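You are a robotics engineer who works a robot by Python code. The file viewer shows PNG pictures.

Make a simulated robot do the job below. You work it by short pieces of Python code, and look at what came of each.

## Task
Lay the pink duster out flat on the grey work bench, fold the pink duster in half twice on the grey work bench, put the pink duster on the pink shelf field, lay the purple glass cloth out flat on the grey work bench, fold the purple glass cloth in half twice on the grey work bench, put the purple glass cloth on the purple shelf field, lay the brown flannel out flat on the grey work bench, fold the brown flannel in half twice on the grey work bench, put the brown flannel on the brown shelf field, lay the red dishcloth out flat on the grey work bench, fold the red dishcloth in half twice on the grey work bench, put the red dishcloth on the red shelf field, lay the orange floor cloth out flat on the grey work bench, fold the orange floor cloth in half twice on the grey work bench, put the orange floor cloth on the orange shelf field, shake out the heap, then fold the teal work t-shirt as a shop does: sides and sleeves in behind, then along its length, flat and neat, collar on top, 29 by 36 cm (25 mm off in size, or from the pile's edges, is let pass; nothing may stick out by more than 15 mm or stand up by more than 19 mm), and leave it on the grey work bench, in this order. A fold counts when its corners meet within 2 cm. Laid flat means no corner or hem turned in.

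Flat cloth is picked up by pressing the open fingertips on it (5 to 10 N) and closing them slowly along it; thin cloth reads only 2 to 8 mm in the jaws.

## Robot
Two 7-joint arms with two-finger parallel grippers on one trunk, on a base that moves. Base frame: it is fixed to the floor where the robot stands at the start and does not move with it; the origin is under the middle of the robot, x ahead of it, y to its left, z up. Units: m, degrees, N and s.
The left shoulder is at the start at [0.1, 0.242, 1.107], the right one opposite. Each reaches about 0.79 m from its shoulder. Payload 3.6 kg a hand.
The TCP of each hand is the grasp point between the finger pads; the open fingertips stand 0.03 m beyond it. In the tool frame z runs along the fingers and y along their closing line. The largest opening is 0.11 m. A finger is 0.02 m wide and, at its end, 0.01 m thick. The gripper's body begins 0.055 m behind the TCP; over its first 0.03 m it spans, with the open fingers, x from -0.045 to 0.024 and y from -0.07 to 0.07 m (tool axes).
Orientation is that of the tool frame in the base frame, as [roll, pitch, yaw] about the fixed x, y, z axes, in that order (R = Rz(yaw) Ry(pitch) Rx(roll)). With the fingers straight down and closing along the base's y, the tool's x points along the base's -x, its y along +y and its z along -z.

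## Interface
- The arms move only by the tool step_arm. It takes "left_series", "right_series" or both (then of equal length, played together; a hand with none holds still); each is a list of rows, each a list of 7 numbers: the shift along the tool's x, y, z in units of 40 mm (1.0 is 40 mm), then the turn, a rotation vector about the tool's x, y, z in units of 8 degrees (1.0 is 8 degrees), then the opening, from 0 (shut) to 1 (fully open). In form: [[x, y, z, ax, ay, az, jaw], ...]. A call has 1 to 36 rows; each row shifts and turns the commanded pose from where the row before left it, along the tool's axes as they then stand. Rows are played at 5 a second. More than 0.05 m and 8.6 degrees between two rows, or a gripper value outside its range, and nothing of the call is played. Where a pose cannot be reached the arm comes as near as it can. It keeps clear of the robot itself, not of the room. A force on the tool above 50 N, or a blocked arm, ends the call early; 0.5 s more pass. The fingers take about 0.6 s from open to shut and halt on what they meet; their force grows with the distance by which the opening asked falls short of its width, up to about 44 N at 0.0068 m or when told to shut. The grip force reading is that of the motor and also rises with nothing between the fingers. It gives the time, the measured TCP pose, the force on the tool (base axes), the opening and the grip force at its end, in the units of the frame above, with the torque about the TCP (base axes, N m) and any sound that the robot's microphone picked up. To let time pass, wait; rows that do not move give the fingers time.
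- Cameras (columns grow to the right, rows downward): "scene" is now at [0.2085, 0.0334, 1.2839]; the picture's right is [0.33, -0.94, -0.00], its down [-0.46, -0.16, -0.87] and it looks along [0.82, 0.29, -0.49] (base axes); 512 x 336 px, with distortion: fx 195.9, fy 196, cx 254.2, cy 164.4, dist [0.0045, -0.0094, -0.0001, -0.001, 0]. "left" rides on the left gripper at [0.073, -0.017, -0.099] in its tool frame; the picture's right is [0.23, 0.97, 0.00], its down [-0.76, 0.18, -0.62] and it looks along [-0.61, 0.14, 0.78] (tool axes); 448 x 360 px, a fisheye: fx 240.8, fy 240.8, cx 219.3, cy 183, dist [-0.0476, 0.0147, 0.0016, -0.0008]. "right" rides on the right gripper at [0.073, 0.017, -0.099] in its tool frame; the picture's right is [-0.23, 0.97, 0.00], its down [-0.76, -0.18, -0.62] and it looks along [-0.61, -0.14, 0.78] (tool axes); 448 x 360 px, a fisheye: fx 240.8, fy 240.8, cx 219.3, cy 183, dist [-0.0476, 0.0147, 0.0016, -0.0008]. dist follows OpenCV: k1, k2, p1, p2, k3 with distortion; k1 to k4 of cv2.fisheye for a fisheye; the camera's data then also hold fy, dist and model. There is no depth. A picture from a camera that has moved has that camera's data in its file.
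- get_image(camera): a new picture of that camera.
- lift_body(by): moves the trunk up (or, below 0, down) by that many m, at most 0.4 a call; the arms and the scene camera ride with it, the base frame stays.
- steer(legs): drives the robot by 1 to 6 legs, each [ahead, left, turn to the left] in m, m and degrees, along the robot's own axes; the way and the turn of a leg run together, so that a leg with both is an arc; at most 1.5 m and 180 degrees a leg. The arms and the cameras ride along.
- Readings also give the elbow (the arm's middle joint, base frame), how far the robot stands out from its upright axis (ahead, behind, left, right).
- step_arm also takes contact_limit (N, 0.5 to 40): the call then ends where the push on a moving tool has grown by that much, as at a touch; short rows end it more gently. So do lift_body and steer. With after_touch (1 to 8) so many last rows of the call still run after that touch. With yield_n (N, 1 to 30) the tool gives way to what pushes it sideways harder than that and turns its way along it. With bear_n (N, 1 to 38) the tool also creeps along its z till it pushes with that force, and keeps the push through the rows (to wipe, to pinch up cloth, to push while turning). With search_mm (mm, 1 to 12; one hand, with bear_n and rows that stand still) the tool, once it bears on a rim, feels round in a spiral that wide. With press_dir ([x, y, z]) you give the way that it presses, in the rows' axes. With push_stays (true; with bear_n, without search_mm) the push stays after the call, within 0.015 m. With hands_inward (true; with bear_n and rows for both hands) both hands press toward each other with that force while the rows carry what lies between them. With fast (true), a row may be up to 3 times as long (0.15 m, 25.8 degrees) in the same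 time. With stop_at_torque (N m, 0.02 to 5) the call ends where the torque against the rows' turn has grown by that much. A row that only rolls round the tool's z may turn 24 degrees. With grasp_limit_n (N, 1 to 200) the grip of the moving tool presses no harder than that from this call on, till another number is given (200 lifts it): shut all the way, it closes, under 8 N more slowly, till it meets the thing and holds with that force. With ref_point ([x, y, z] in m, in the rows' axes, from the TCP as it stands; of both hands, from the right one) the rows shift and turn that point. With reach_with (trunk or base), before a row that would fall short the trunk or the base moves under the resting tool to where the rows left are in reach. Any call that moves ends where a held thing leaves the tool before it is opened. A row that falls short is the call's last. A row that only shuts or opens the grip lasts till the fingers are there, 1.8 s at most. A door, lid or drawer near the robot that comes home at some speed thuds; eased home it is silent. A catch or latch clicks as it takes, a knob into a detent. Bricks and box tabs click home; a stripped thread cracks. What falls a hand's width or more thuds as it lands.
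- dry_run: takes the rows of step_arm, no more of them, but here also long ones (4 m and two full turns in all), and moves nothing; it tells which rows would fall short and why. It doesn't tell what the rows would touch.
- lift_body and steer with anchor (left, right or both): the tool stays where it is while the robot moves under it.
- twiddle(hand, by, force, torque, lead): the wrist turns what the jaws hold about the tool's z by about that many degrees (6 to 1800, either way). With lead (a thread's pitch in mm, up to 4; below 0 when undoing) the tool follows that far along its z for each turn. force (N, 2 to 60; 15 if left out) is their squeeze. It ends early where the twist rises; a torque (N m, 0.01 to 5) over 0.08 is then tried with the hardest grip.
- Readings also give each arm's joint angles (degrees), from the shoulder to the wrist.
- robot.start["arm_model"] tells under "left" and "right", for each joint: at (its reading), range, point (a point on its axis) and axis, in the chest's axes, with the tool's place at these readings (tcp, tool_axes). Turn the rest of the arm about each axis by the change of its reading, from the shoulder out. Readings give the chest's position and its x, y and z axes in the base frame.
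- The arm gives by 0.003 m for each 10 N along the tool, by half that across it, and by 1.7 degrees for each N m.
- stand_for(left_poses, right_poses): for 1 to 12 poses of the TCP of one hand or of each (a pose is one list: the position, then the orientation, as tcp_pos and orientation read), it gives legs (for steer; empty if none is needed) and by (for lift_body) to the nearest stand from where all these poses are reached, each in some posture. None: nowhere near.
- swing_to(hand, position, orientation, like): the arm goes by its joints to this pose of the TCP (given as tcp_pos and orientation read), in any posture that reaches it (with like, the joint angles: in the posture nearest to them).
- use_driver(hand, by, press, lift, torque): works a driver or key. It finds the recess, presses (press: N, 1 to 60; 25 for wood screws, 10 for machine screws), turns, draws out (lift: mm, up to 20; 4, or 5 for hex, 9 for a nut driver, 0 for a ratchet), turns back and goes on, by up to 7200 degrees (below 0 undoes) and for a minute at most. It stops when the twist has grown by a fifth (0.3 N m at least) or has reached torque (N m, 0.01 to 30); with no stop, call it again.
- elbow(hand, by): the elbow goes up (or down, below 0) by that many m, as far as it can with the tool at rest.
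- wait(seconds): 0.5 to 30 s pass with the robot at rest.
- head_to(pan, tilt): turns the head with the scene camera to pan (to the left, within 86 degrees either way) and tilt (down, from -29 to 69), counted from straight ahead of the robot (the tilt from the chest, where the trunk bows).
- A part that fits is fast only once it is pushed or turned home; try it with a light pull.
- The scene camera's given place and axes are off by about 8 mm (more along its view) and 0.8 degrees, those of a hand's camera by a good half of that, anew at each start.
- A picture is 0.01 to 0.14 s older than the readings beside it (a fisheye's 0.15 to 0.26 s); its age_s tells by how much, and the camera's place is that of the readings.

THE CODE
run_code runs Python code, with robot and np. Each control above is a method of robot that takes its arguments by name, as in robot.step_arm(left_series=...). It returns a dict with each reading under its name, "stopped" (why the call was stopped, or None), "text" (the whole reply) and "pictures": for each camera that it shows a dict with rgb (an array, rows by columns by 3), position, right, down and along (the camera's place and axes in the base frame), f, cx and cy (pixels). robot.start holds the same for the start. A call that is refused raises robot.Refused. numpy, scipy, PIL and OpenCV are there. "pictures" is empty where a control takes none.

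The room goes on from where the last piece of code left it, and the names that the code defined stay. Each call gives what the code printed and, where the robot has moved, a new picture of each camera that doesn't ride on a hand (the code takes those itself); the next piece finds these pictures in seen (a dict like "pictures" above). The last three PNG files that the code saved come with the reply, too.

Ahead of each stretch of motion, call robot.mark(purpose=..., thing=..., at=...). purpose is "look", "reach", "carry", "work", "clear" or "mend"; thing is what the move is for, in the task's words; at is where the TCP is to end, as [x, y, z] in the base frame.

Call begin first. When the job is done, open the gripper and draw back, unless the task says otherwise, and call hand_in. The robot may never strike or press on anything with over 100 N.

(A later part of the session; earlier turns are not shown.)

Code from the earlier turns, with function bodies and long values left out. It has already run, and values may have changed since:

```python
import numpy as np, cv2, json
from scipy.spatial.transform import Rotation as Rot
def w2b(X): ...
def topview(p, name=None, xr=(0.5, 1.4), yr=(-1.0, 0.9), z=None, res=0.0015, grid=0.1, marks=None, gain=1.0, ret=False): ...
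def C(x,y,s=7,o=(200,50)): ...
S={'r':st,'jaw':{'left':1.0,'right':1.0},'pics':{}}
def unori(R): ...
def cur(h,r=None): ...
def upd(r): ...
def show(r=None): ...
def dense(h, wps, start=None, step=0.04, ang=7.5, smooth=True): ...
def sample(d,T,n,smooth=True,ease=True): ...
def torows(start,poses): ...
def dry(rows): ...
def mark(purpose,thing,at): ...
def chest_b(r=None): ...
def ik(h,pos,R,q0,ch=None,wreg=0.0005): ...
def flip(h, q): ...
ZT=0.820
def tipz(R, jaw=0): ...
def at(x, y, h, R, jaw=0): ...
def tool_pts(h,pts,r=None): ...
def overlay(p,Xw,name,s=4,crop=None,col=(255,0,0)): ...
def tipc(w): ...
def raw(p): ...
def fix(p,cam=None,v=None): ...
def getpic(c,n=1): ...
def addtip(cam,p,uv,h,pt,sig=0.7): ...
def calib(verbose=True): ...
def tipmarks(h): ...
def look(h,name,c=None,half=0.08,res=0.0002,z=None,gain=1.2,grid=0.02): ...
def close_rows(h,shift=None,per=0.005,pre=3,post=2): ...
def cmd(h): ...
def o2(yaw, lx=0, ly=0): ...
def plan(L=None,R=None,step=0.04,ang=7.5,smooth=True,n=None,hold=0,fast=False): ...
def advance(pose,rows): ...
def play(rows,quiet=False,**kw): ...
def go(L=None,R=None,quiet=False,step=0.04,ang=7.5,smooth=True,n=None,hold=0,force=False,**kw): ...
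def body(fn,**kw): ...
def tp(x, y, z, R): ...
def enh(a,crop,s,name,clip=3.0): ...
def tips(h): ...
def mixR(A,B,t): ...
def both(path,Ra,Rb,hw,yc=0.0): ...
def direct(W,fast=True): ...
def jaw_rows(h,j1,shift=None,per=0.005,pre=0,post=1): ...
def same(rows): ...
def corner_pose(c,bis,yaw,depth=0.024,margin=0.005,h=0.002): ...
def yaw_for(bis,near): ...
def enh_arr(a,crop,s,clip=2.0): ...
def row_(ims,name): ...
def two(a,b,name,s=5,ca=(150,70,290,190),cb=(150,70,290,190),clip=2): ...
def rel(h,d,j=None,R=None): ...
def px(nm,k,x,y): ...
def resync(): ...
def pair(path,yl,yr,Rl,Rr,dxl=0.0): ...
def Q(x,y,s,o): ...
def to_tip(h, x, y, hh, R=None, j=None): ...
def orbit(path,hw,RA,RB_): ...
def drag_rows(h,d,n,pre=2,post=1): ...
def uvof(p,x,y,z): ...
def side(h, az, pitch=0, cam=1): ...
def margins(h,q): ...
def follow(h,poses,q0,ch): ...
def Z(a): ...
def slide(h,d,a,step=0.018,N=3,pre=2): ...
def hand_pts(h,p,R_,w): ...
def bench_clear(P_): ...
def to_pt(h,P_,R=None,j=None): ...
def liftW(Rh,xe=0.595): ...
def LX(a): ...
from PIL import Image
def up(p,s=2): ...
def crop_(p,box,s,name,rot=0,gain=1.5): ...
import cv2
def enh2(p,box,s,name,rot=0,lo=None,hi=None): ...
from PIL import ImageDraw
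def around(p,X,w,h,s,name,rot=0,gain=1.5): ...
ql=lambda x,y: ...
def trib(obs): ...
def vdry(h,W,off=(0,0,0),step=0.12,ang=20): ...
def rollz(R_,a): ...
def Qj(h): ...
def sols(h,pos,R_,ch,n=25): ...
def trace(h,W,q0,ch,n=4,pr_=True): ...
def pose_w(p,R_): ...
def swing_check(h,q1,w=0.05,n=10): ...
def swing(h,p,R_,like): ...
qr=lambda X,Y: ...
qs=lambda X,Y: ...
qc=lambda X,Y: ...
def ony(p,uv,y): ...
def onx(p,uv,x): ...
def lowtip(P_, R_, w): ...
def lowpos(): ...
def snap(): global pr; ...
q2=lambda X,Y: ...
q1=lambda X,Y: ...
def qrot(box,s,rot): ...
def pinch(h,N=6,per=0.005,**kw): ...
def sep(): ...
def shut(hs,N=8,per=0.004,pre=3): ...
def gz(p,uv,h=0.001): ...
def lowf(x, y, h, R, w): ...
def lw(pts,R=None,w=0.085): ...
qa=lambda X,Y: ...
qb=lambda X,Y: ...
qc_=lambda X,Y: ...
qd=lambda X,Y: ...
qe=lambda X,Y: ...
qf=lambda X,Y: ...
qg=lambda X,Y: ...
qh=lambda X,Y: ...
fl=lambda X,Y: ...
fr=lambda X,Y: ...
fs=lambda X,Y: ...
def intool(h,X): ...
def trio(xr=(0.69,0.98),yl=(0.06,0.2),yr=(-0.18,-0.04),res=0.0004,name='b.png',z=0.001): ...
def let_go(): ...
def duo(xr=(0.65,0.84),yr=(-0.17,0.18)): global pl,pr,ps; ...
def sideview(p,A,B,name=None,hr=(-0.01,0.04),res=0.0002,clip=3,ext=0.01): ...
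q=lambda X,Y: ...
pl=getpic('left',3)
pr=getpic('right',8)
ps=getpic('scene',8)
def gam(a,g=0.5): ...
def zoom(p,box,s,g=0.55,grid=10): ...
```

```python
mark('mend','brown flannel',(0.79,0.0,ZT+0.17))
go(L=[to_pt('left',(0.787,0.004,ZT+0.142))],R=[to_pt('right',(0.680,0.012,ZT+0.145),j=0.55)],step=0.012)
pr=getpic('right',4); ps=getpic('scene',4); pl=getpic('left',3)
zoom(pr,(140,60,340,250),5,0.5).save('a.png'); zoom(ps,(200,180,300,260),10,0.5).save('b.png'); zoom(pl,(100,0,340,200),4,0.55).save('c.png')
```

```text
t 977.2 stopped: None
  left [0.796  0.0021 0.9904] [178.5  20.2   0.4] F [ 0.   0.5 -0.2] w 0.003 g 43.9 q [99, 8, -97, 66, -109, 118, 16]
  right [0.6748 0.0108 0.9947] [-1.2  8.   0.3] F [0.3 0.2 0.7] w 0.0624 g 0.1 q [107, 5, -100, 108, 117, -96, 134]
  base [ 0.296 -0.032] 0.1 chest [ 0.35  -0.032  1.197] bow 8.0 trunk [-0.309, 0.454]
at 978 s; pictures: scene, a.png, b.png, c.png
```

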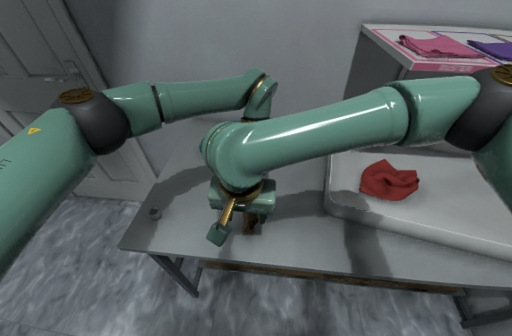

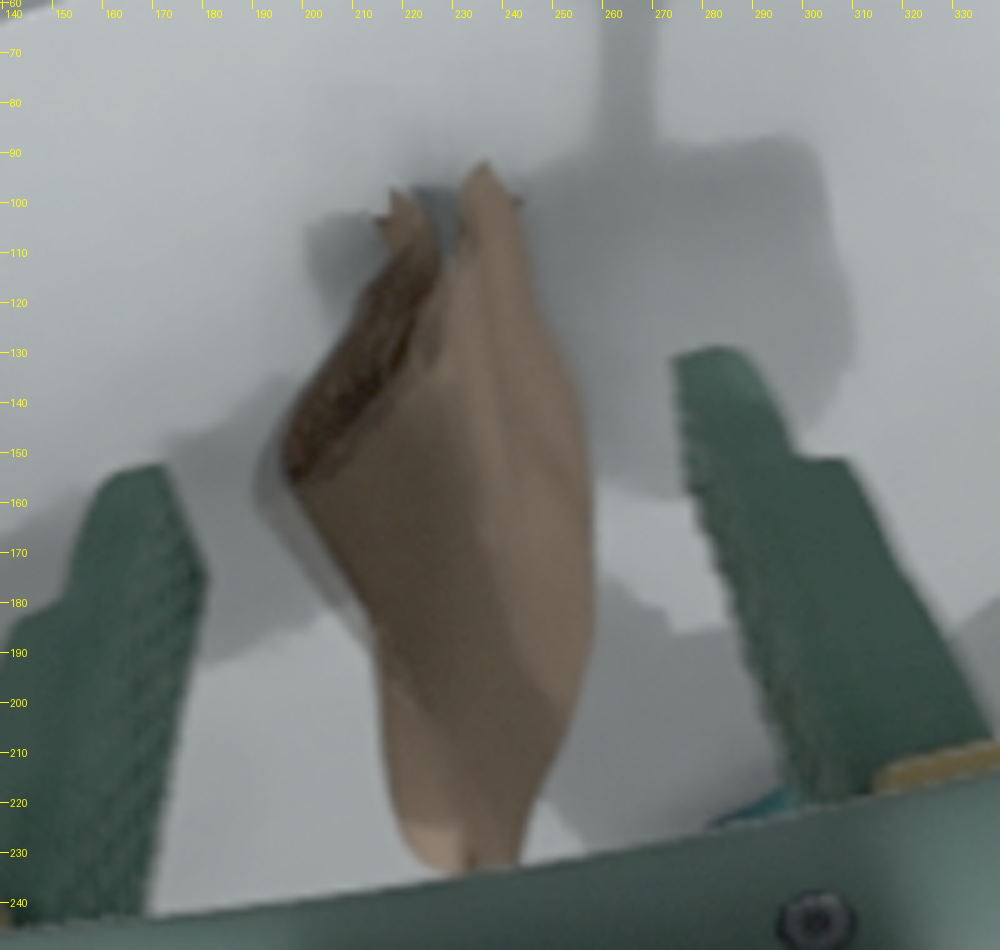

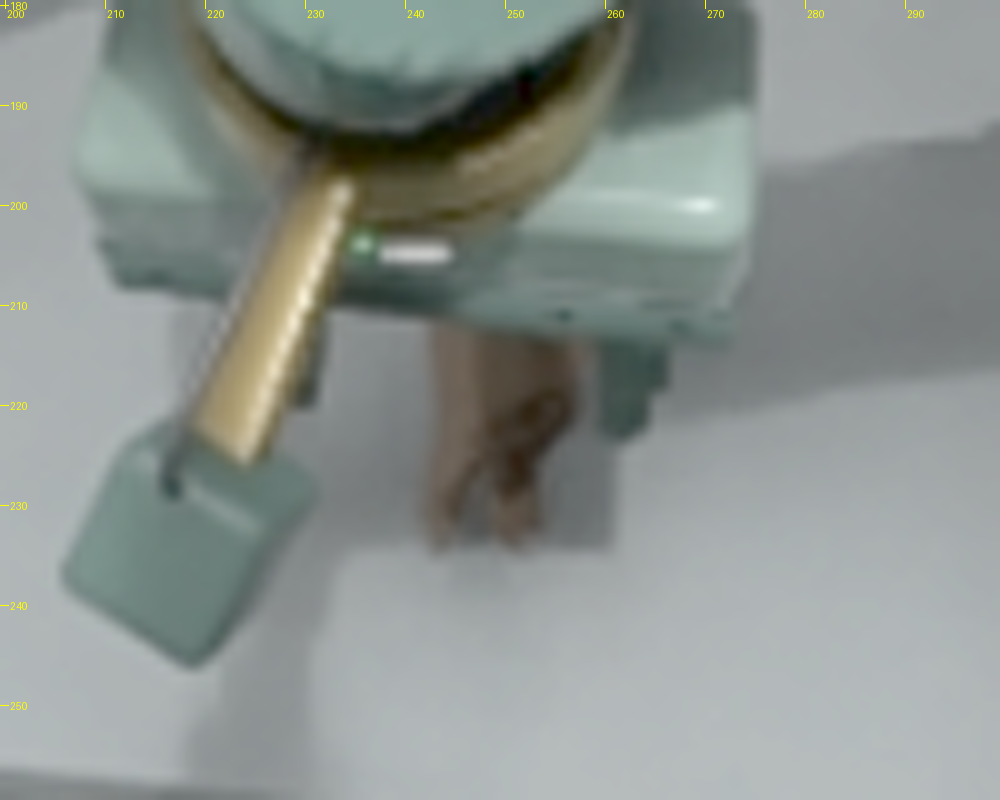

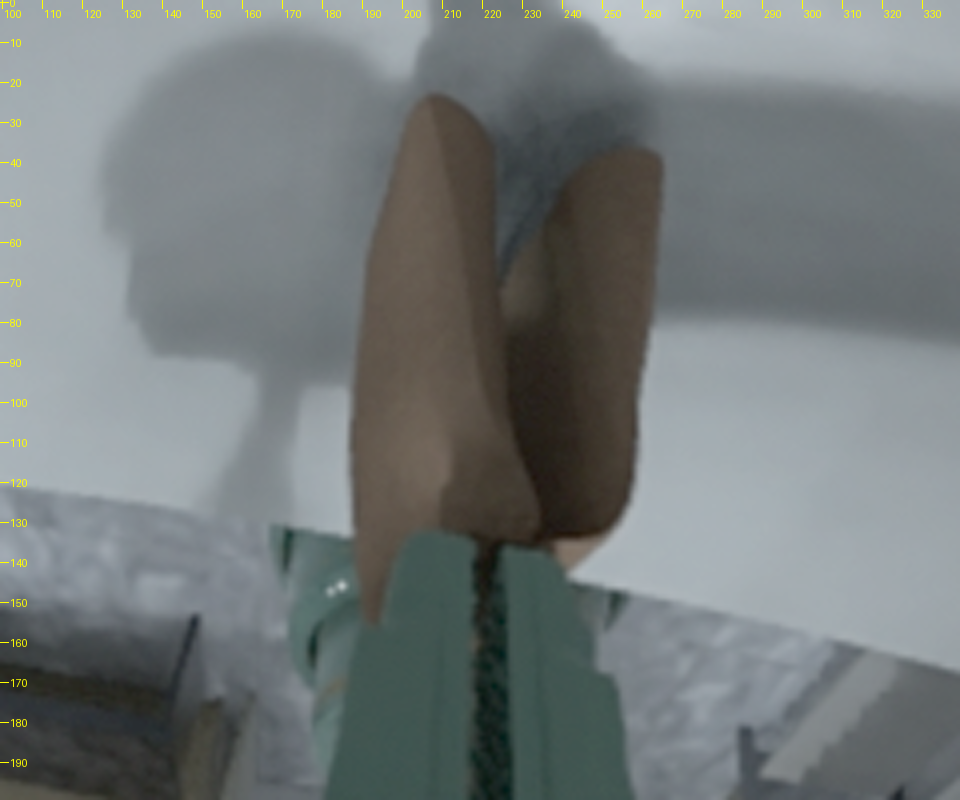

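```python
print(trib([(pr,(197,156)),(ps,(255.5,218.5))]))
print(trib([(pr,(219,97)),(ps,(251,235))]),trib([(pr,(236,91)),(ps,(243.5,235))]))
for uv in [(197,156),(228,112)]:
    for h in (0.05,0.07,0.09,0.10,0.11,0.12,0.13,0.14):
        X=gz(pr,uv,h)[0]; print(uv,h,X.round(4),round(np.linalg.norm(X-tips('left')),4),uvof(ps,*X).round(1),uvof(pl,*X).round(1))
print(gz(pr,[(219,97),(214,104),(236,91),(244,100)],0.003).round(4))
zoom(pr,(180,85,260,170),12,0.4).save('a.png')
```

```text
(array([ 0.6826, -0.0068,  0.9566]), array([0.9, 0.3]))
(array([0.7055, 0.0074, 0.8251]), array([0.8, 0.4])) (array([0.7039, 0.0283, 0.8235]), array([0.4, 0.2]))
(197, 156) 0.05 [ 0.7508 -0.0313  0.87  ] 0.1041 [266.2 212.8] [253.1 106.1]
(197, 156) 0.07 [ 0.7352 -0.0256  0.89  ] 0.0924 [264.1 213.8] [243.3 129.8]
(197, 156) 0.09 [ 0.7196 -0.0199  0.91  ] 0.087 [261.8 214.9] [233.  154.5]
(197, 156) 0.1 [ 0.7118 -0.017   0.92  ] 0.0872 [260.5 215.5] [227.8 167.1]
(197, 156) 0.11 [ 0.704  -0.0142  0.93  ] 0.0893 [259.2 216.1] [222.5 179.7]
(197, 156) 0.12 [ 0.6962 -0.0113  0.94  ] 0.0931 [257.8 216.8] [217.3 192.2]
(197, 156) 0.13 [ 0.6884 -0.0085  0.95  ] 0.0986 [256.3 217.5] [212.2 204.5]
(197, 156) 0.14 [ 0.6806 -0.0056  0.96  ] 0.1053 [254.8 218.2] [207.2 216.6]
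(228, 112) 0.05 [0.7042 0.0157 0.87  ] 0.1238 [247.5 227.1] [199.3 129. ]
(228, 112) 0.07 [0.693 0.017 0.89 ] 0.1184 [246.3 227.4] [194.5 149.1]
(228, 112) 0.09 [0.6818 0.0182 0.91  ] 0.1173 [245.  227.7] [189.8 169.8]
(228, 112) 0.1 [0.6762 0.0189 0.92  ] 0.1185 [244.2 227.9] [187.5 180.3]
(228, 112) 0.11 [0.6706 0.0195 0.93  ] 0.1207 [243.5 228.1] [185.2 190.8]
(228, 112) 0.12 [0.665  0.0201 0.94  ] 0.124 [242.7 228.2] [183.  201.4]
(228, 112) 0.13 [0.6594 0.0208 0.95  ] 0.1282 [241.9 228.4] [180.8 211.9]
(228, 112) 0.14 [0.6538 0.0214 0.96  ] 0.1333 [241.  228.6] [178.8 222.3]
[[ 0.7075  0.0072  0.823 ]
 [ 0.7152 -0.0009  0.823 ]
 [ 0.7047  0.0283  0.823 ]
 [ 0.7188  0.0351  0.823 ]]
at 978 s; pictures: a.png
```

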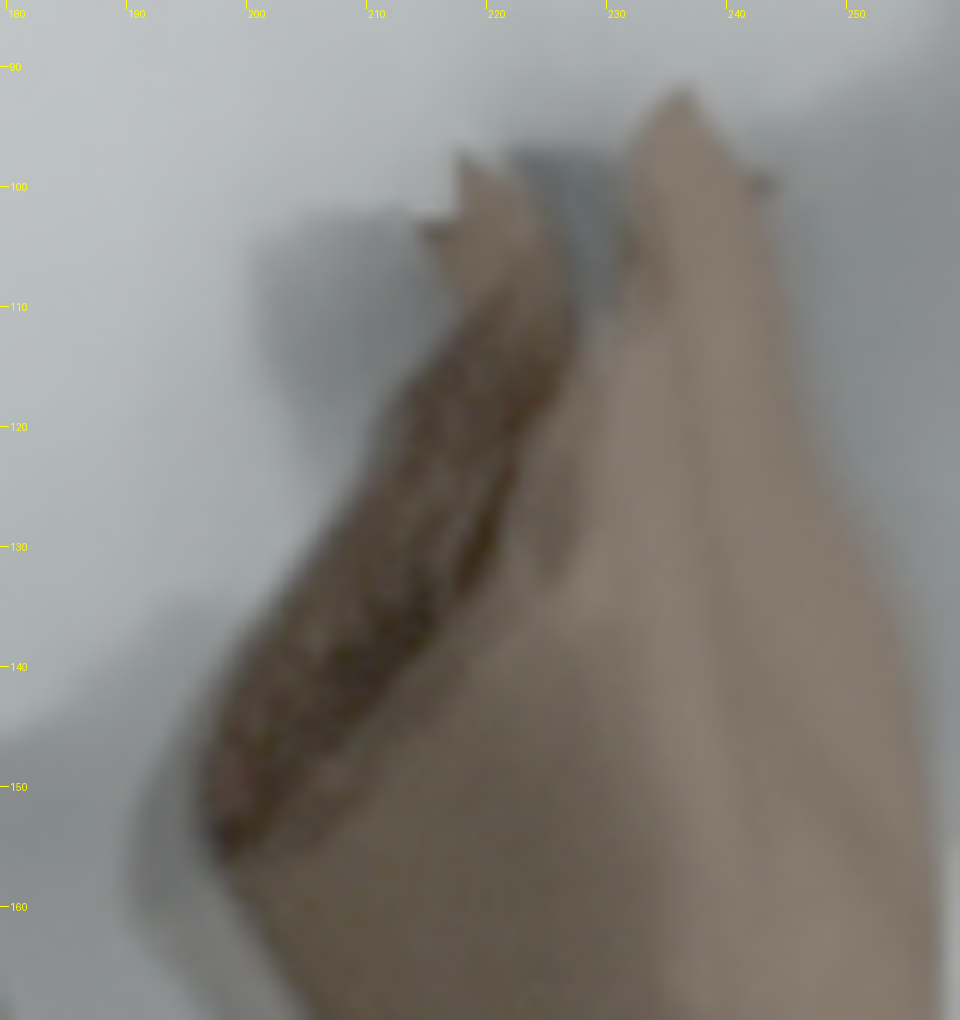

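```python
Rr=o2(-1.3,6,16)
mark('reach','brown flannel',(0.692,-0.004,ZT+0.14))
go(R=[to_pt('right',(0.6945,0.004,ZT+0.109),R=Rr,j=0.5)],step=0.015,ang=6)
pr=getpic('right',4); ps=getpic('scene',4)
zoom(pr,(140,60,340,250),5,0.5).save('a.png'); zoom(ps,(200,180,300,260),10,0.5).save('b.png')
```

```text
t 979.8 stopped: None
  left [0.7958 0.0027 0.9905] [178.5  20.2   0.4] F [0.6 0.3 0.9] w 0.003 g 43.7 q [99, 9, -97, 66, -109, 118, 16]
  right [ 0.6906 -0.0042  0.9555] [-1.9  5.8 16.3] F [ 0.1 -0.3 -0.4] w 0.055 g 0.0 q [94, 18, -96, 114, 99, -82, 123]
  base [ 0.296 -0.032] 0.1 chest [ 0.35  -0.032  1.197] bow 8.0 trunk [-0.309, 0.454]
at 980 s; pictures: scene, a.png, b.png
```

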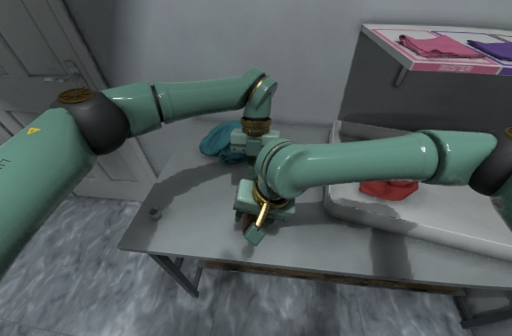

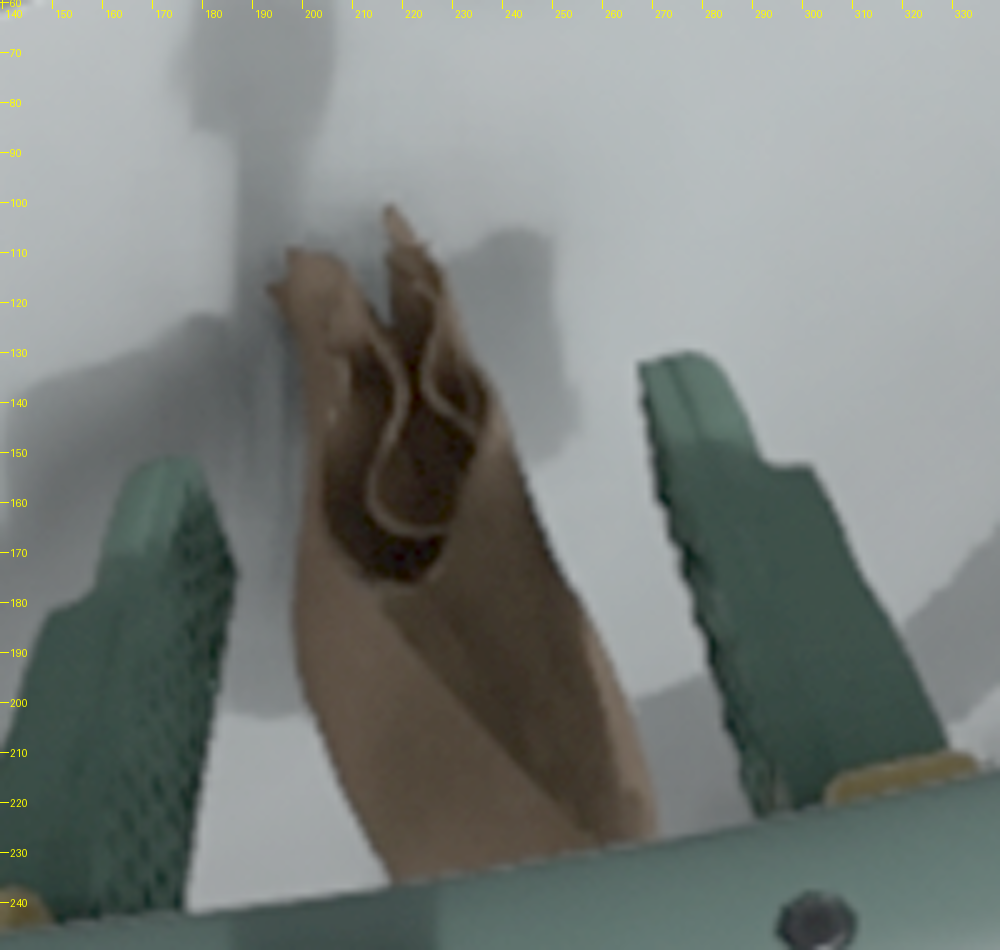

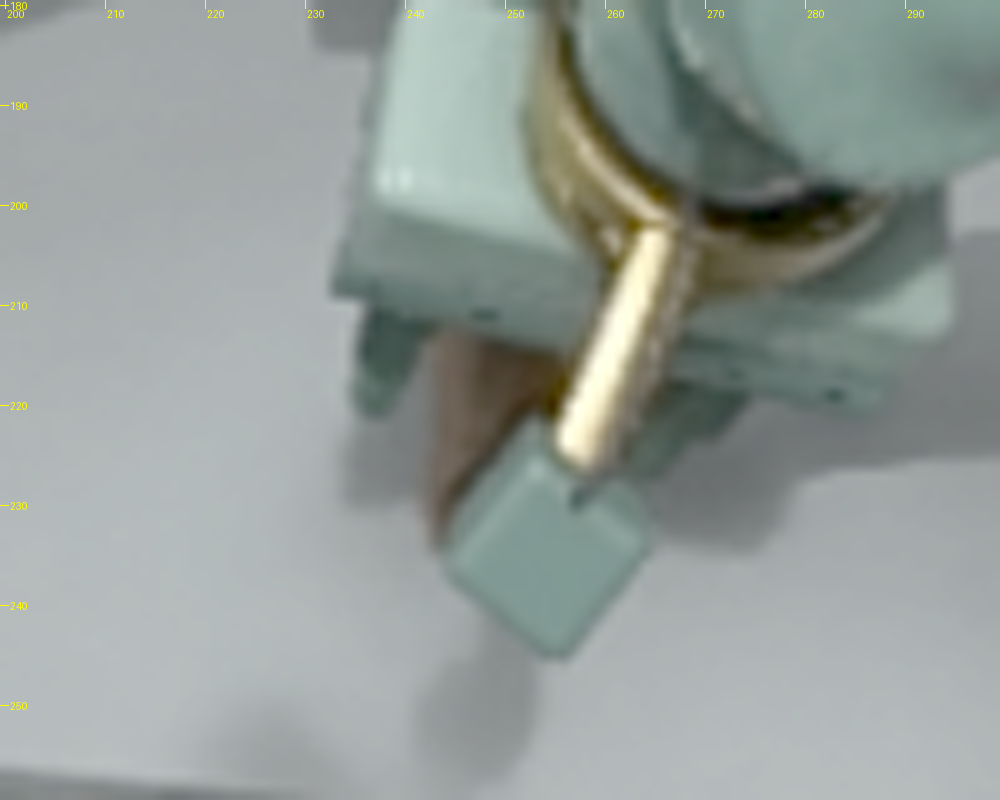

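```python
X=(0.6826,-0.0068,0.9566); print(uvof(pr,*X),intool('right',X))
for uv in [(218,176),(222,166),(222,138)]:
    for h in (0.10,0.11,0.12,0.13,0.14):
        X=gz(pr,uv,h)[0]; print(uv,h,X.round(4),intool('right',X))
```

```text
[214.75263364 177.84883967] [ 0.0077 -0.0022 -0.0326]
(218, 176) 0.1 [ 0.7147 -0.0018  0.92  ] [-0.0203 -0.0076  0.0071]
(218, 176) 0.11 [ 0.7058 -0.0027  0.93  ] [-0.0125 -0.0056 -0.0036]
(218, 176) 0.12 [ 0.697  -0.0035  0.94  ] [-0.0048 -0.0037 -0.0143]
(218, 176) 0.13 [ 0.6881 -0.0044  0.95  ] [ 0.003  -0.0017 -0.0251]
(218, 176) 0.14 [ 0.6792 -0.0052  0.96  ] [ 0.0108  0.0002 -0.0358]
(222, 166) 0.1 [0.7075 0.003  0.92  ] [-0.013  -0.003   0.0077]
(222, 166) 0.11 [0.6992 0.0018 0.93  ] [-0.0058 -0.0014 -0.0031]
(222, 166) 0.12 [6.909e-01 5.000e-04 9.400e-01] [ 0.0014  0.0002 -0.0139]
(222, 166) 0.13 [ 6.826e-01 -7.000e-04  9.500e-01] [ 0.0086  0.0018 -0.0246]
(222, 166) 0.14 [ 0.6743 -0.002   0.96  ] [ 0.0158  0.0033 -0.0354]
(222, 138) 0.1 [0.6858 0.0082 0.92  ] [0.0087 0.002  0.0068]
(222, 138) 0.11 [0.6792 0.0066 0.93  ] [ 0.0142  0.0032 -0.0039]
(222, 138) 0.12 [0.6726 0.0049 0.94  ] [ 0.0197  0.0043 -0.0146]
(222, 138) 0.13 [0.666  0.0033 0.95  ] [ 0.0252  0.0055 -0.0253]
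(222, 138) 0.14 [0.6594 0.0016 0.96  ] [ 0.0307  0.0067 -0.036 ]
at 980 s; pictures: none, as the robot has not moved
```

```python
r=play({'right':close_rows('right',shift=(0.002,0,0.0),per=0.007,pre=0,post=3)})
pr=getpic('right',4); pl=getpic('left',3)
zoom(pr,(140,60,340,250),5,0.5).save('a.png'); zoom(pl,(100,0,340,200),4,0.55).save('c.png')
```

```text
t 984.2 stopped: None
  left [0.7958 0.0027 0.9905] [178.5  20.2   0.4] F [0.6 0.8 0.5] w 0.003 g 44.1 q [99, 9, -97, 66, -109, 118, 16]
  right [ 0.6928 -0.0038  0.9577] [-2.2  5.2 16.3] F [-0.4 -0.2 -0.4] w 0.0043 g 44.4 q [94, 18, -96, 113, 99, -82, 122]
  base [ 0.296 -0.032] 0.1 chest [ 0.35  -0.032  1.197] bow 8.0 trunk [-0.309, 0.454]
at 984 s; pictures: scene, a.png, c.png
```

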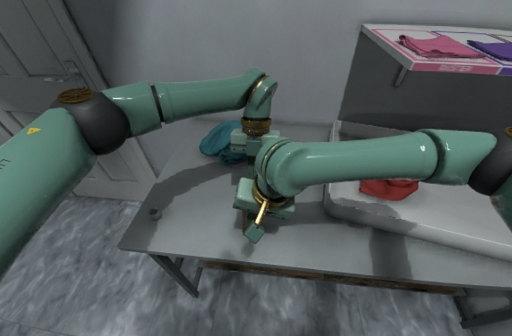

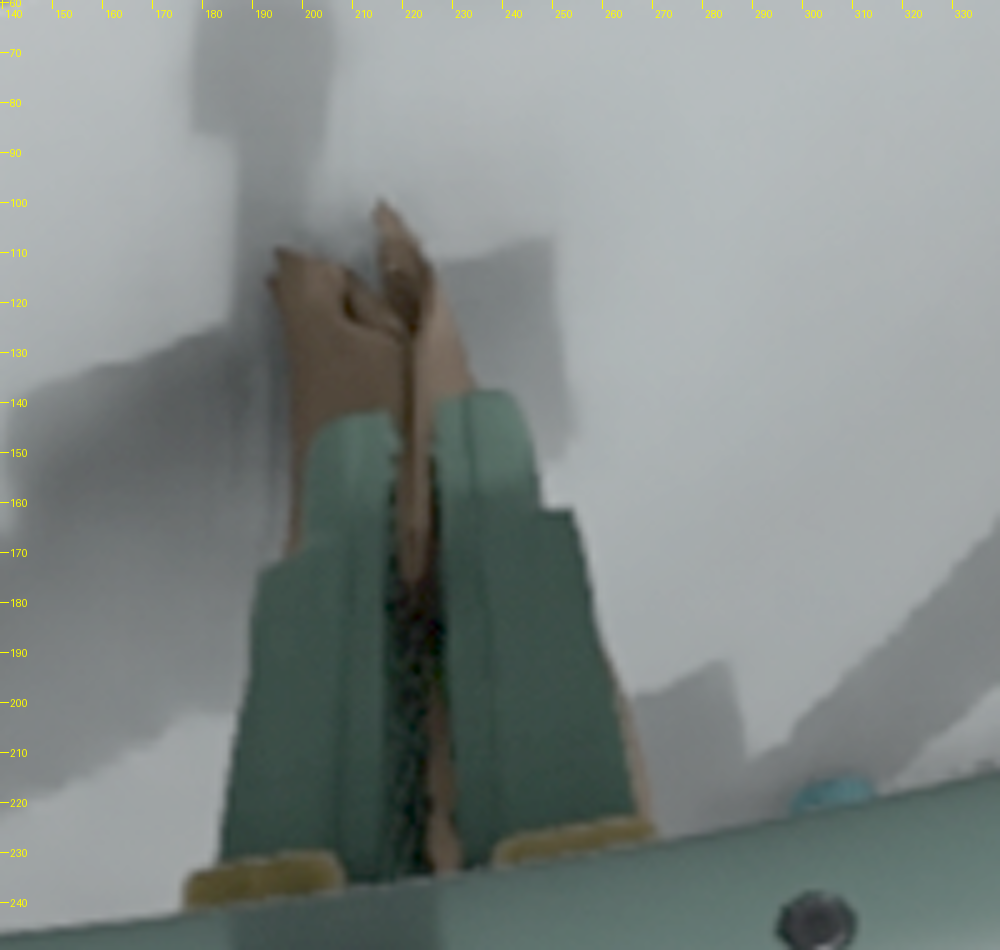

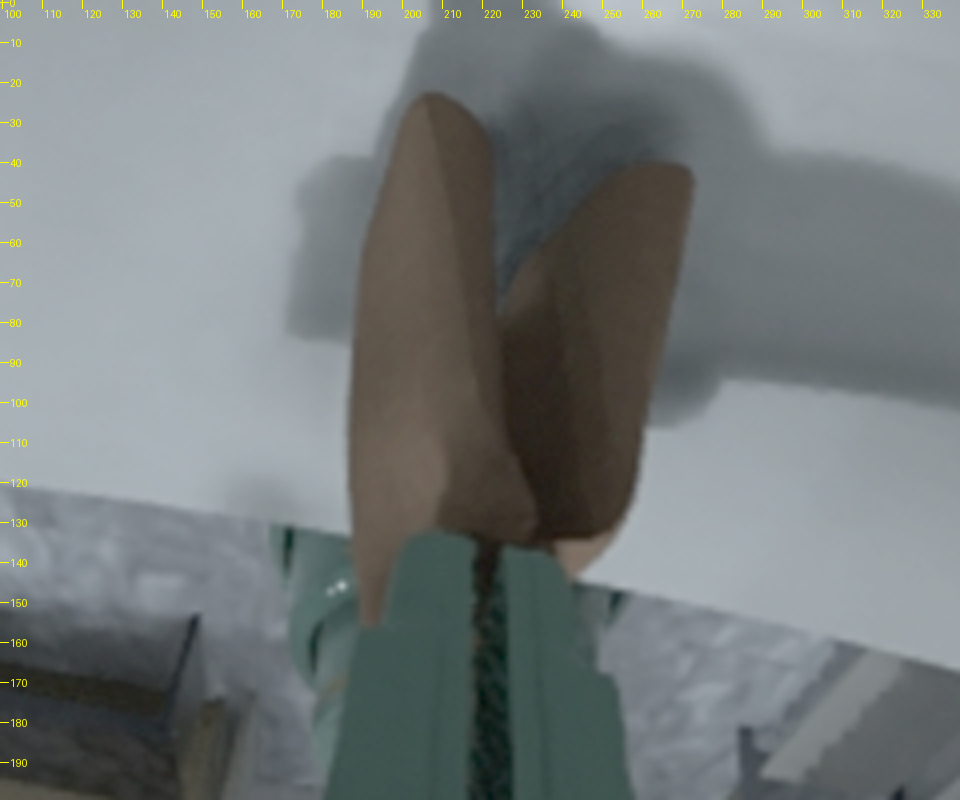

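```python
import linecache
ks=sorted([k for k in linecache.cache if k.startswith('code')],key=lambda k:int(k[4:]))
S['cmd']={}
RA=o2(180,-12); RB_=o2(0,1); hw=0.0495
mark('work','brown flannel',(0.60,0.05,0.95))
P=orbit([(0.735,0.003,0.138,8,-1),(0.715,0.003,0.14,30,-4),(0.675,0,0.145,60,-9),(0.615,0,0.135,86,-15),(0.598,0,0.108,90,-18)],hw,RA,RB_)
r=go(**P,step=0.03,ang=6.5,hold=1)
ps=getpic('scene',4); pl=getpic('left',3); pr=getpic('right',3)
zoom(ps,(170,170,350,336),6,0.6).save('a.png')
row_([zoom(pl,(110,20,330,240),3,0.6),zoom(pr,(110,20,330,240),3,0.55)],'b.png')
```

```text
t 988.2 stopped: None
  left [0.6068 0.0546 0.9556] [-86.2  11.9 -18.1] F [0.3 0.2 0.5] w 0.003 g 44.2 q [72, 37, -74, 126, -124, 110, 143]
  right [ 0.6068 -0.0496  0.9554] [90.   0.9 17.5] F [-0.6  1.2  0.3] w 0.0042 g 43.9 q [83, 18, -86, 115, 131, -113, 44]
  base [ 0.296 -0.032] 0.1 chest [ 0.349 -0.033  1.195] bow 8.0 trunk [-0.309, 0.454]
at 989 s; pictures: scene, a.png, b.png
```

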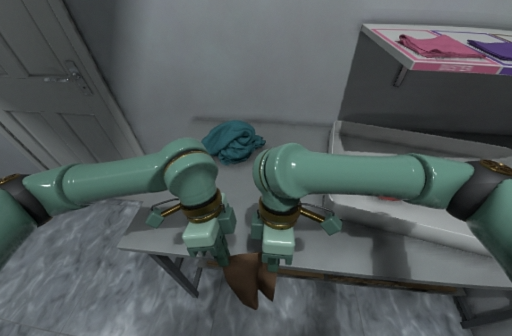

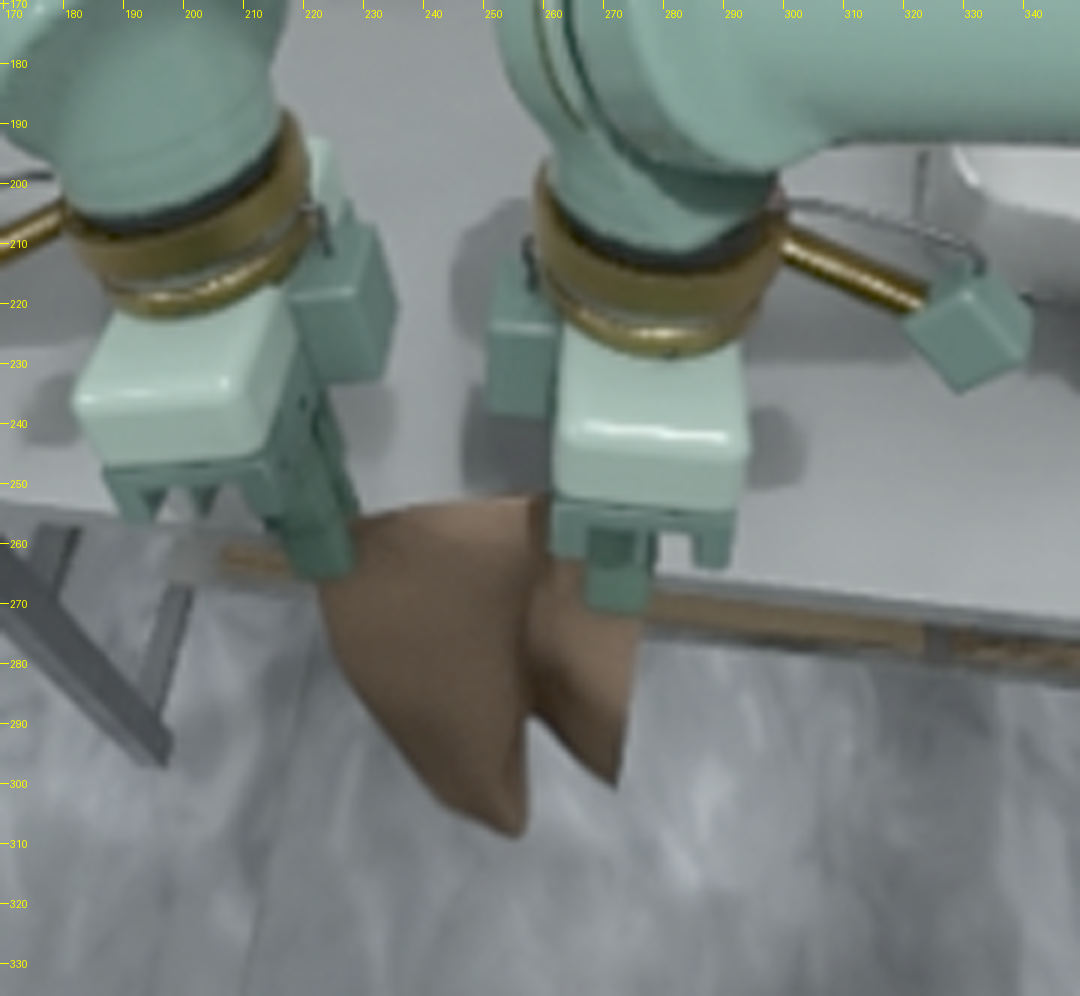

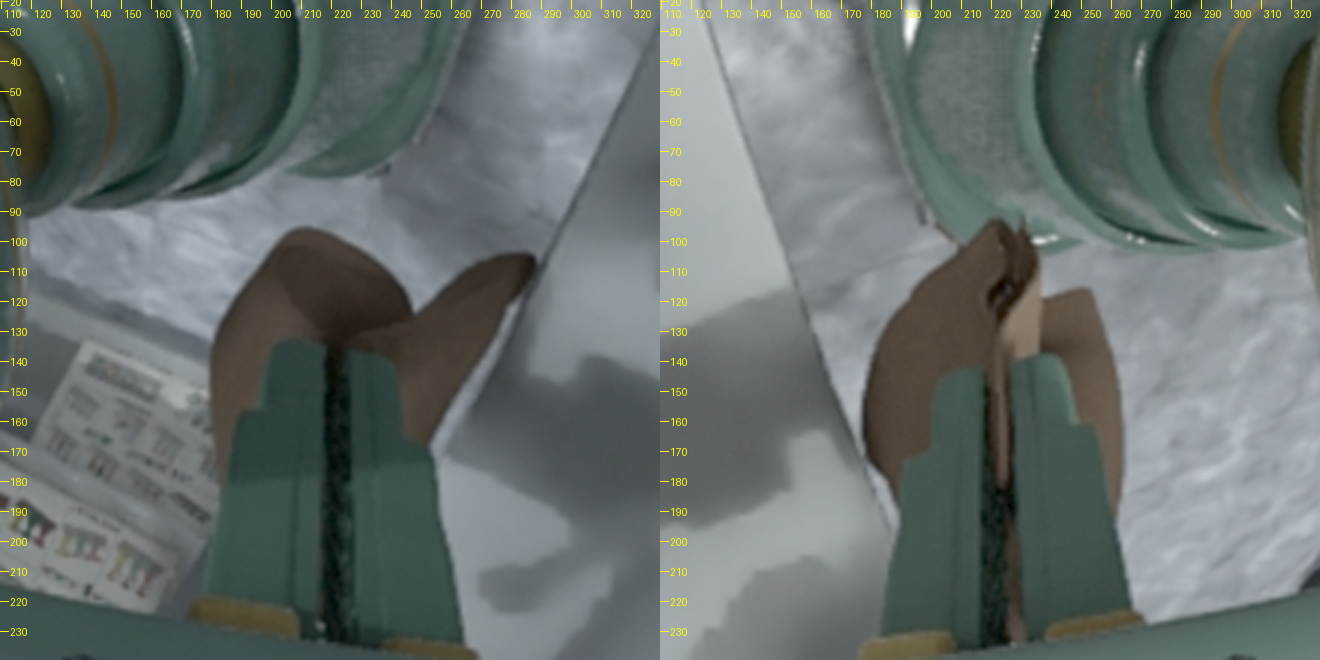

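```python
r=go(L=[rel('left',(0.006,0.003,0.019))],step=0.012,hold=2)
ps=getpic('scene',4); pl=getpic('left',3); pr=getpic('right',3)
zoom(ps,(170,170,350,336),6,0.6).save('a.png')
row_([zoom(pl,(110,20,330,240),3,0.6),zoom(pr,(110,20,330,240),3,0.55)],'b.png')
```

```text
t 989.9 stopped: None
  left [0.6132 0.0572 0.9745] [-86.3  11.9 -18.1] F [-0.   0.1  0. ] w 0.003 g 44.3 q [74, 37, -72, 126, -122, 112, 142]
  right [ 0.6069 -0.0496  0.9555] [90.   0.9 17.5] F [-0.1  0.6 -1. ] w 0.0042 g 43.8 q [83, 18, -86, 115, 131, -113, 44]
  base [ 0.296 -0.032] 0.1 chest [ 0.349 -0.033  1.195] bow 8.0 trunk [-0.309, 0.454]
at 991 s; pictures: scene, a.png, b.png
```

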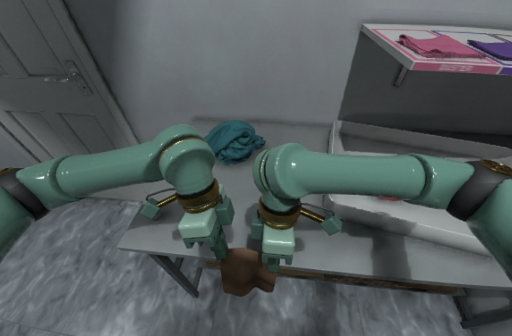

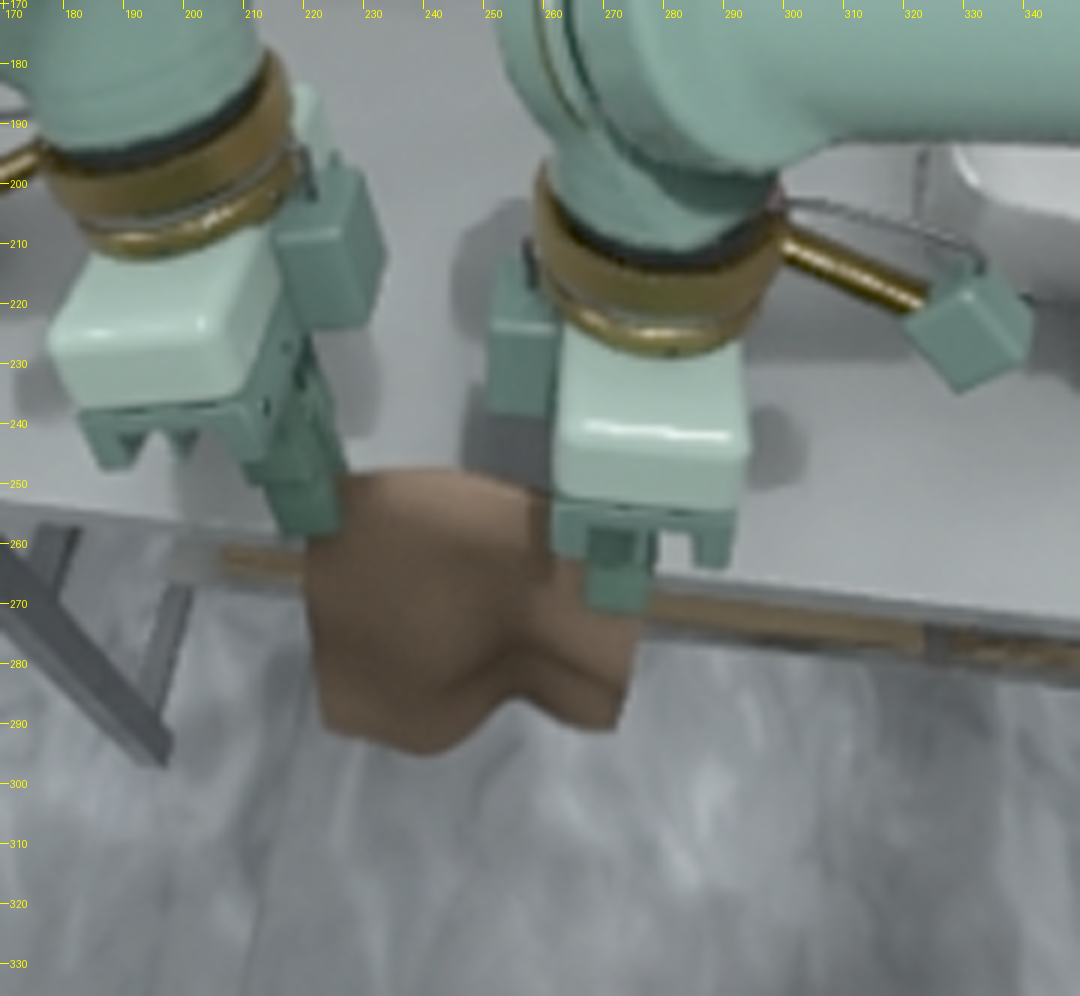

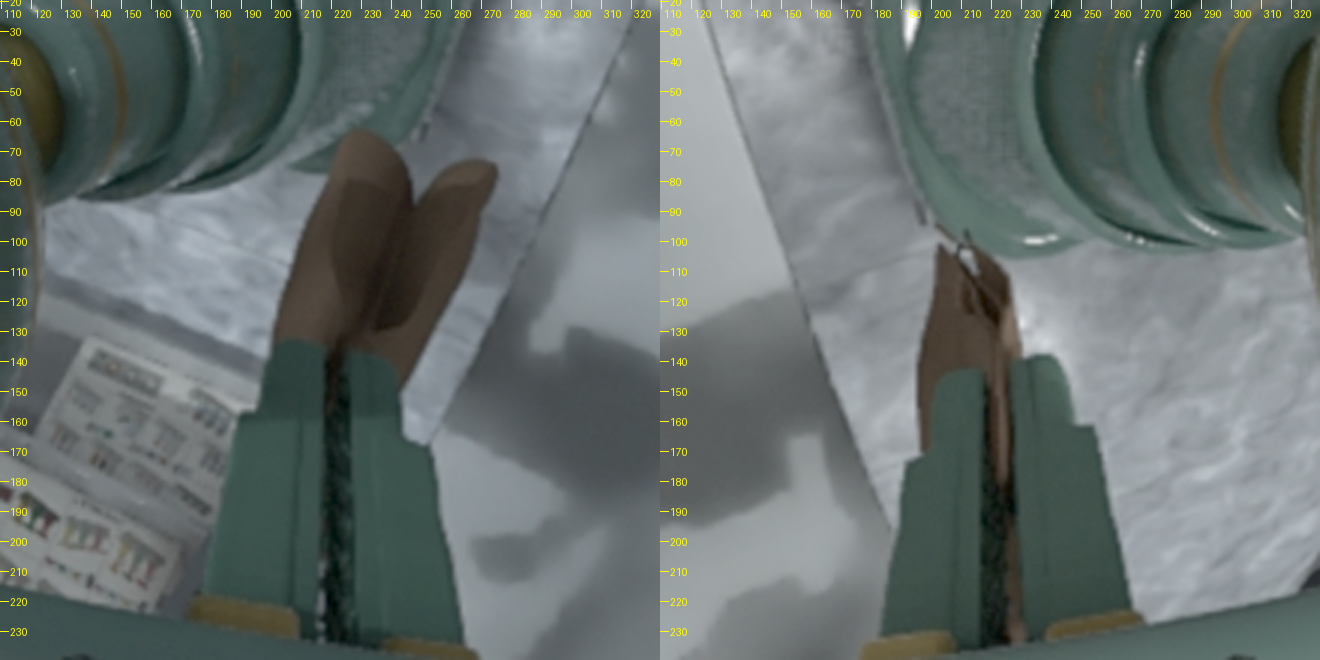

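```python
def lay2(path,yl,yr,RL,RR):
    L=[];R=[]
    for x,h,lx,dx,dh in path:
        A=Rot.from_rotvec(np.radians([0,-lx,0])).as_matrix()
        L.append((tp(x+dx,yl,ZT+h+dh,A@RL),A@RL,0)); R.append((tp(x,yr,ZT+h,A@RR),A@RR,0))
    return dict(L=L,R=R)
RL=Z(90)@RA; RR=Z(90)@RB_
mark('work','brown flannel',(0.78,0.057,0.86))
for lean,xe in((-42,0.765),(-40,0.76),(-36,0.76),(-34,0.755),(-30,0.755)):
    P=lay2([(0.600,0.080,-20,0.008,0.019),(0.628,0.056,-25,0.013,0.016),(0.68,0.035,-32,0.018,0.009),(0.73,0.022,lean+3,0.02,0.003),(xe,0.015,lean,0.02,0.0)],0.0535,-0.0495,RL,RR)
    t=dry(plan(**P,step=0.022)); print(lean,t[:120])
    if 'every row is in reach' in t: break
r=go(**P,step=0.022,hold=1)
ps=getpic('scene',4); pl=getpic('left',3); pr=getpic('right',3)
topview(ps,'a.png',xr=(0.60,0.85),yr=(-0.15,0.15),res=0.0003,grid=0.02,gain=1.5,marks=np.r_[tipmarks('left'),tipmarks('right')])
row_([zoom(pl,(90,40,350,240),3,0.6),zoom(pr,(90,40,350,240),3,0.55)],'b.png')
```

```text
-42 right hand would fall short: row 11 (row 11: the arm is stretched; short by 0.012 m and 1.0 degrees; the last pose is in
-40 right hand would fall short: row 11 (row 11: the arm is stretched; short by 0.003 m and 0.0 degrees; the last pose is in
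-36 every row is in reach
t 993.2 stopped: None
  left [0.8002 0.0593 0.8594] [-82.9  10.3 -36.2] F [-0.5 -2.2  1.2] w 0.0032 g 44.3 q [79, 10, -89, 43, -112, 120, 85]
  right [ 0.7771 -0.0467  0.8597] [89.6  0.7 36. ] F [-0.2  2.7  2.8] w 0.0047 g 44.1 q [77, -7, -83, 31, 143, -132, -2]
  base [ 0.296 -0.032] 0.1 chest [ 0.349 -0.033  1.195] bow 8.0 trunk [-0.309, 0.454]
at 993 s; pictures: scene, a.png, b.png
```

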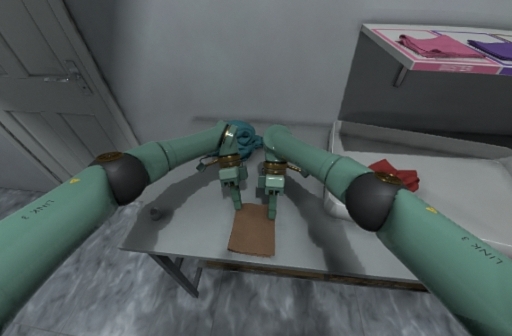

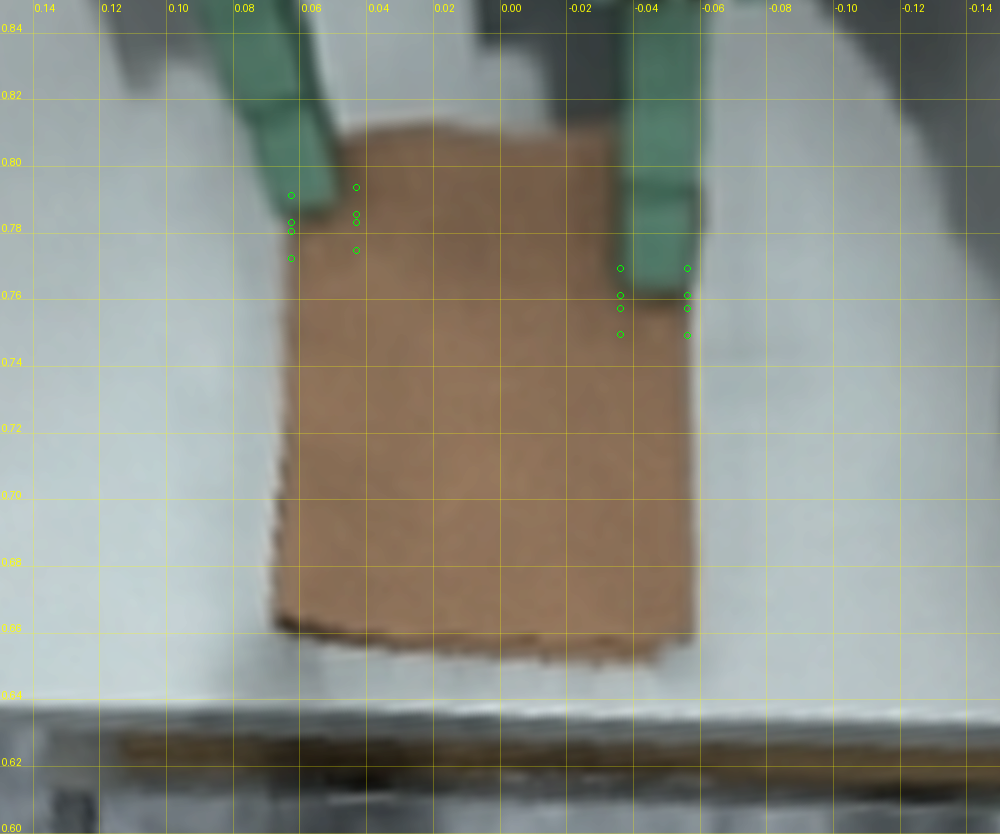

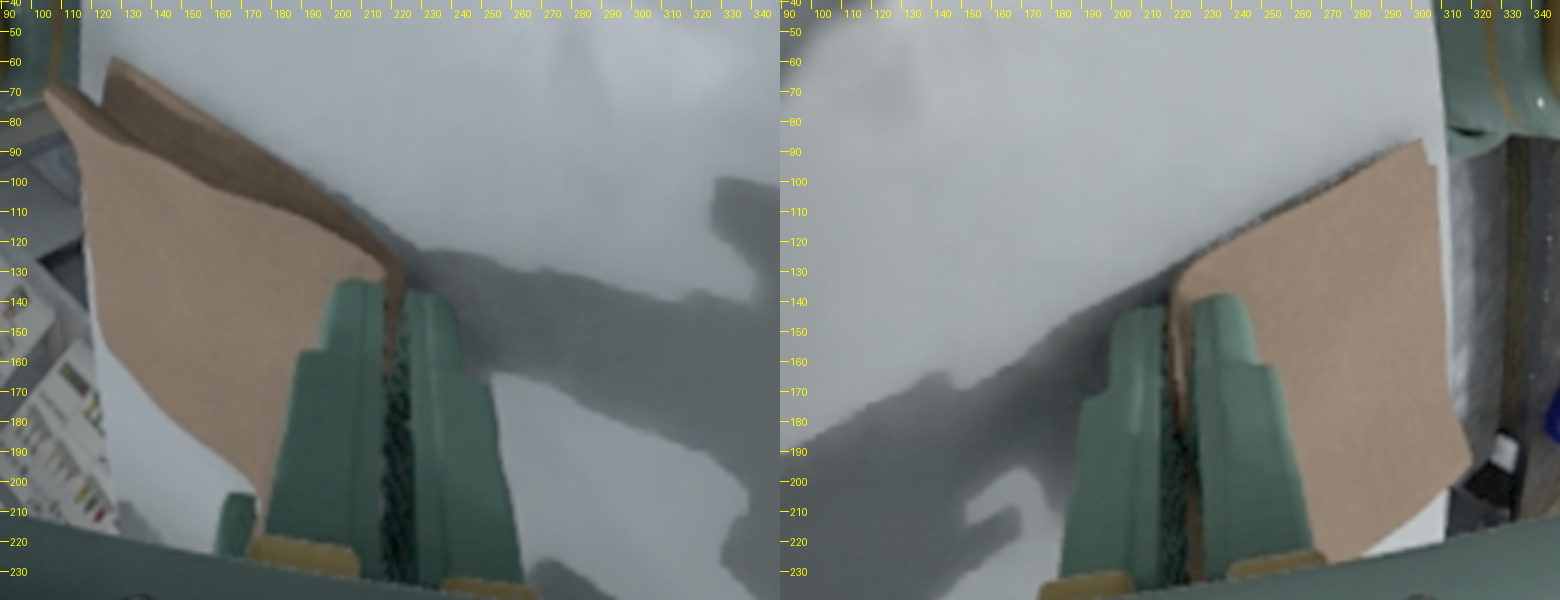

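```python
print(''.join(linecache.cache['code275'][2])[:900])
mark('clear','brown flannel',(0.80,0.11,0.90))
go(L=[rel('left',(0.002,-0.001,-0.003))],R=[rel('right',(0.0,0.001,-0.002))],quiet=True)
play({'left':[[0,0,0,0,0,0,0.12]]*2,'right':[[0,0,0,0,0,0,0.13]]*2},quiet=True)
A=Rot.from_rotvec(np.radians([0,-8,0])).as_matrix()
RL1=cmd('left')[1]; RR1=cmd('right')[1]
go(L=[rel('left',(0.0,0.018,0.001)),rel('left',(-0.004,0.036,0.003)),rel('left',(-0.025,0.055,0.03),R=A@RL1)],R=[rel('right',(0,-0.018,0.001)),rel('right',(-0.004,-0.038,0.003)),rel('right',(-0.025,-0.06,0.03),R=A@RR1)],step=0.014,hold=1)
ps=getpic('scene',4); pl=getpic('left',3); pr=getpic('right',3)
topview(ps,'a.png',xr=(0.60,0.85),yr=(-0.15,0.15),res=0.0003,grid=0.02,gain=1.5)
row_([zoom(pl,(70,60,330,260),3,0.6),zoom(pr,(110,60,370,260),3,0.55)],'b.png')
```

```text
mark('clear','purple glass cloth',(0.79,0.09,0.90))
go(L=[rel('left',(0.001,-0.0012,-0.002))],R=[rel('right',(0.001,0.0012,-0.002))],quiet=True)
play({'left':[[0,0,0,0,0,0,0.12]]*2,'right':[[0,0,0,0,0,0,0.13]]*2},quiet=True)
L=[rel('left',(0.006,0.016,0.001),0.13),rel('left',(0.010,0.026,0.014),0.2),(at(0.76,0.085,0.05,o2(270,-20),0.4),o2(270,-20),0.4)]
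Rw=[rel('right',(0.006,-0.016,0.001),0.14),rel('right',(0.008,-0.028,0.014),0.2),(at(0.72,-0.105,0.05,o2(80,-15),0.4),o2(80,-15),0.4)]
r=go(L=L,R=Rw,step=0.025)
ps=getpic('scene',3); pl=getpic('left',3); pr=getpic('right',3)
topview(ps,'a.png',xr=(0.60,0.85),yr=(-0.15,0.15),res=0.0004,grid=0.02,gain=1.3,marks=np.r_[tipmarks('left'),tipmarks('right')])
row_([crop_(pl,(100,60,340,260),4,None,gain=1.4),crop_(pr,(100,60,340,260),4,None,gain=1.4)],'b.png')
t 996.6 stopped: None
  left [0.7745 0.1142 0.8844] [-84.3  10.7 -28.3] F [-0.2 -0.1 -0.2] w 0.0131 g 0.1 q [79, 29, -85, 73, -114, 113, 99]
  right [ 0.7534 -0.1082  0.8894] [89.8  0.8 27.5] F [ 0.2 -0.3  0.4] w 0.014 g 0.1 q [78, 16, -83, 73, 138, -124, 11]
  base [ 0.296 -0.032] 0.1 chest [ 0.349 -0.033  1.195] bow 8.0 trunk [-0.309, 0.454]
at 997 s; pictures: scene, a.png, b.png
```

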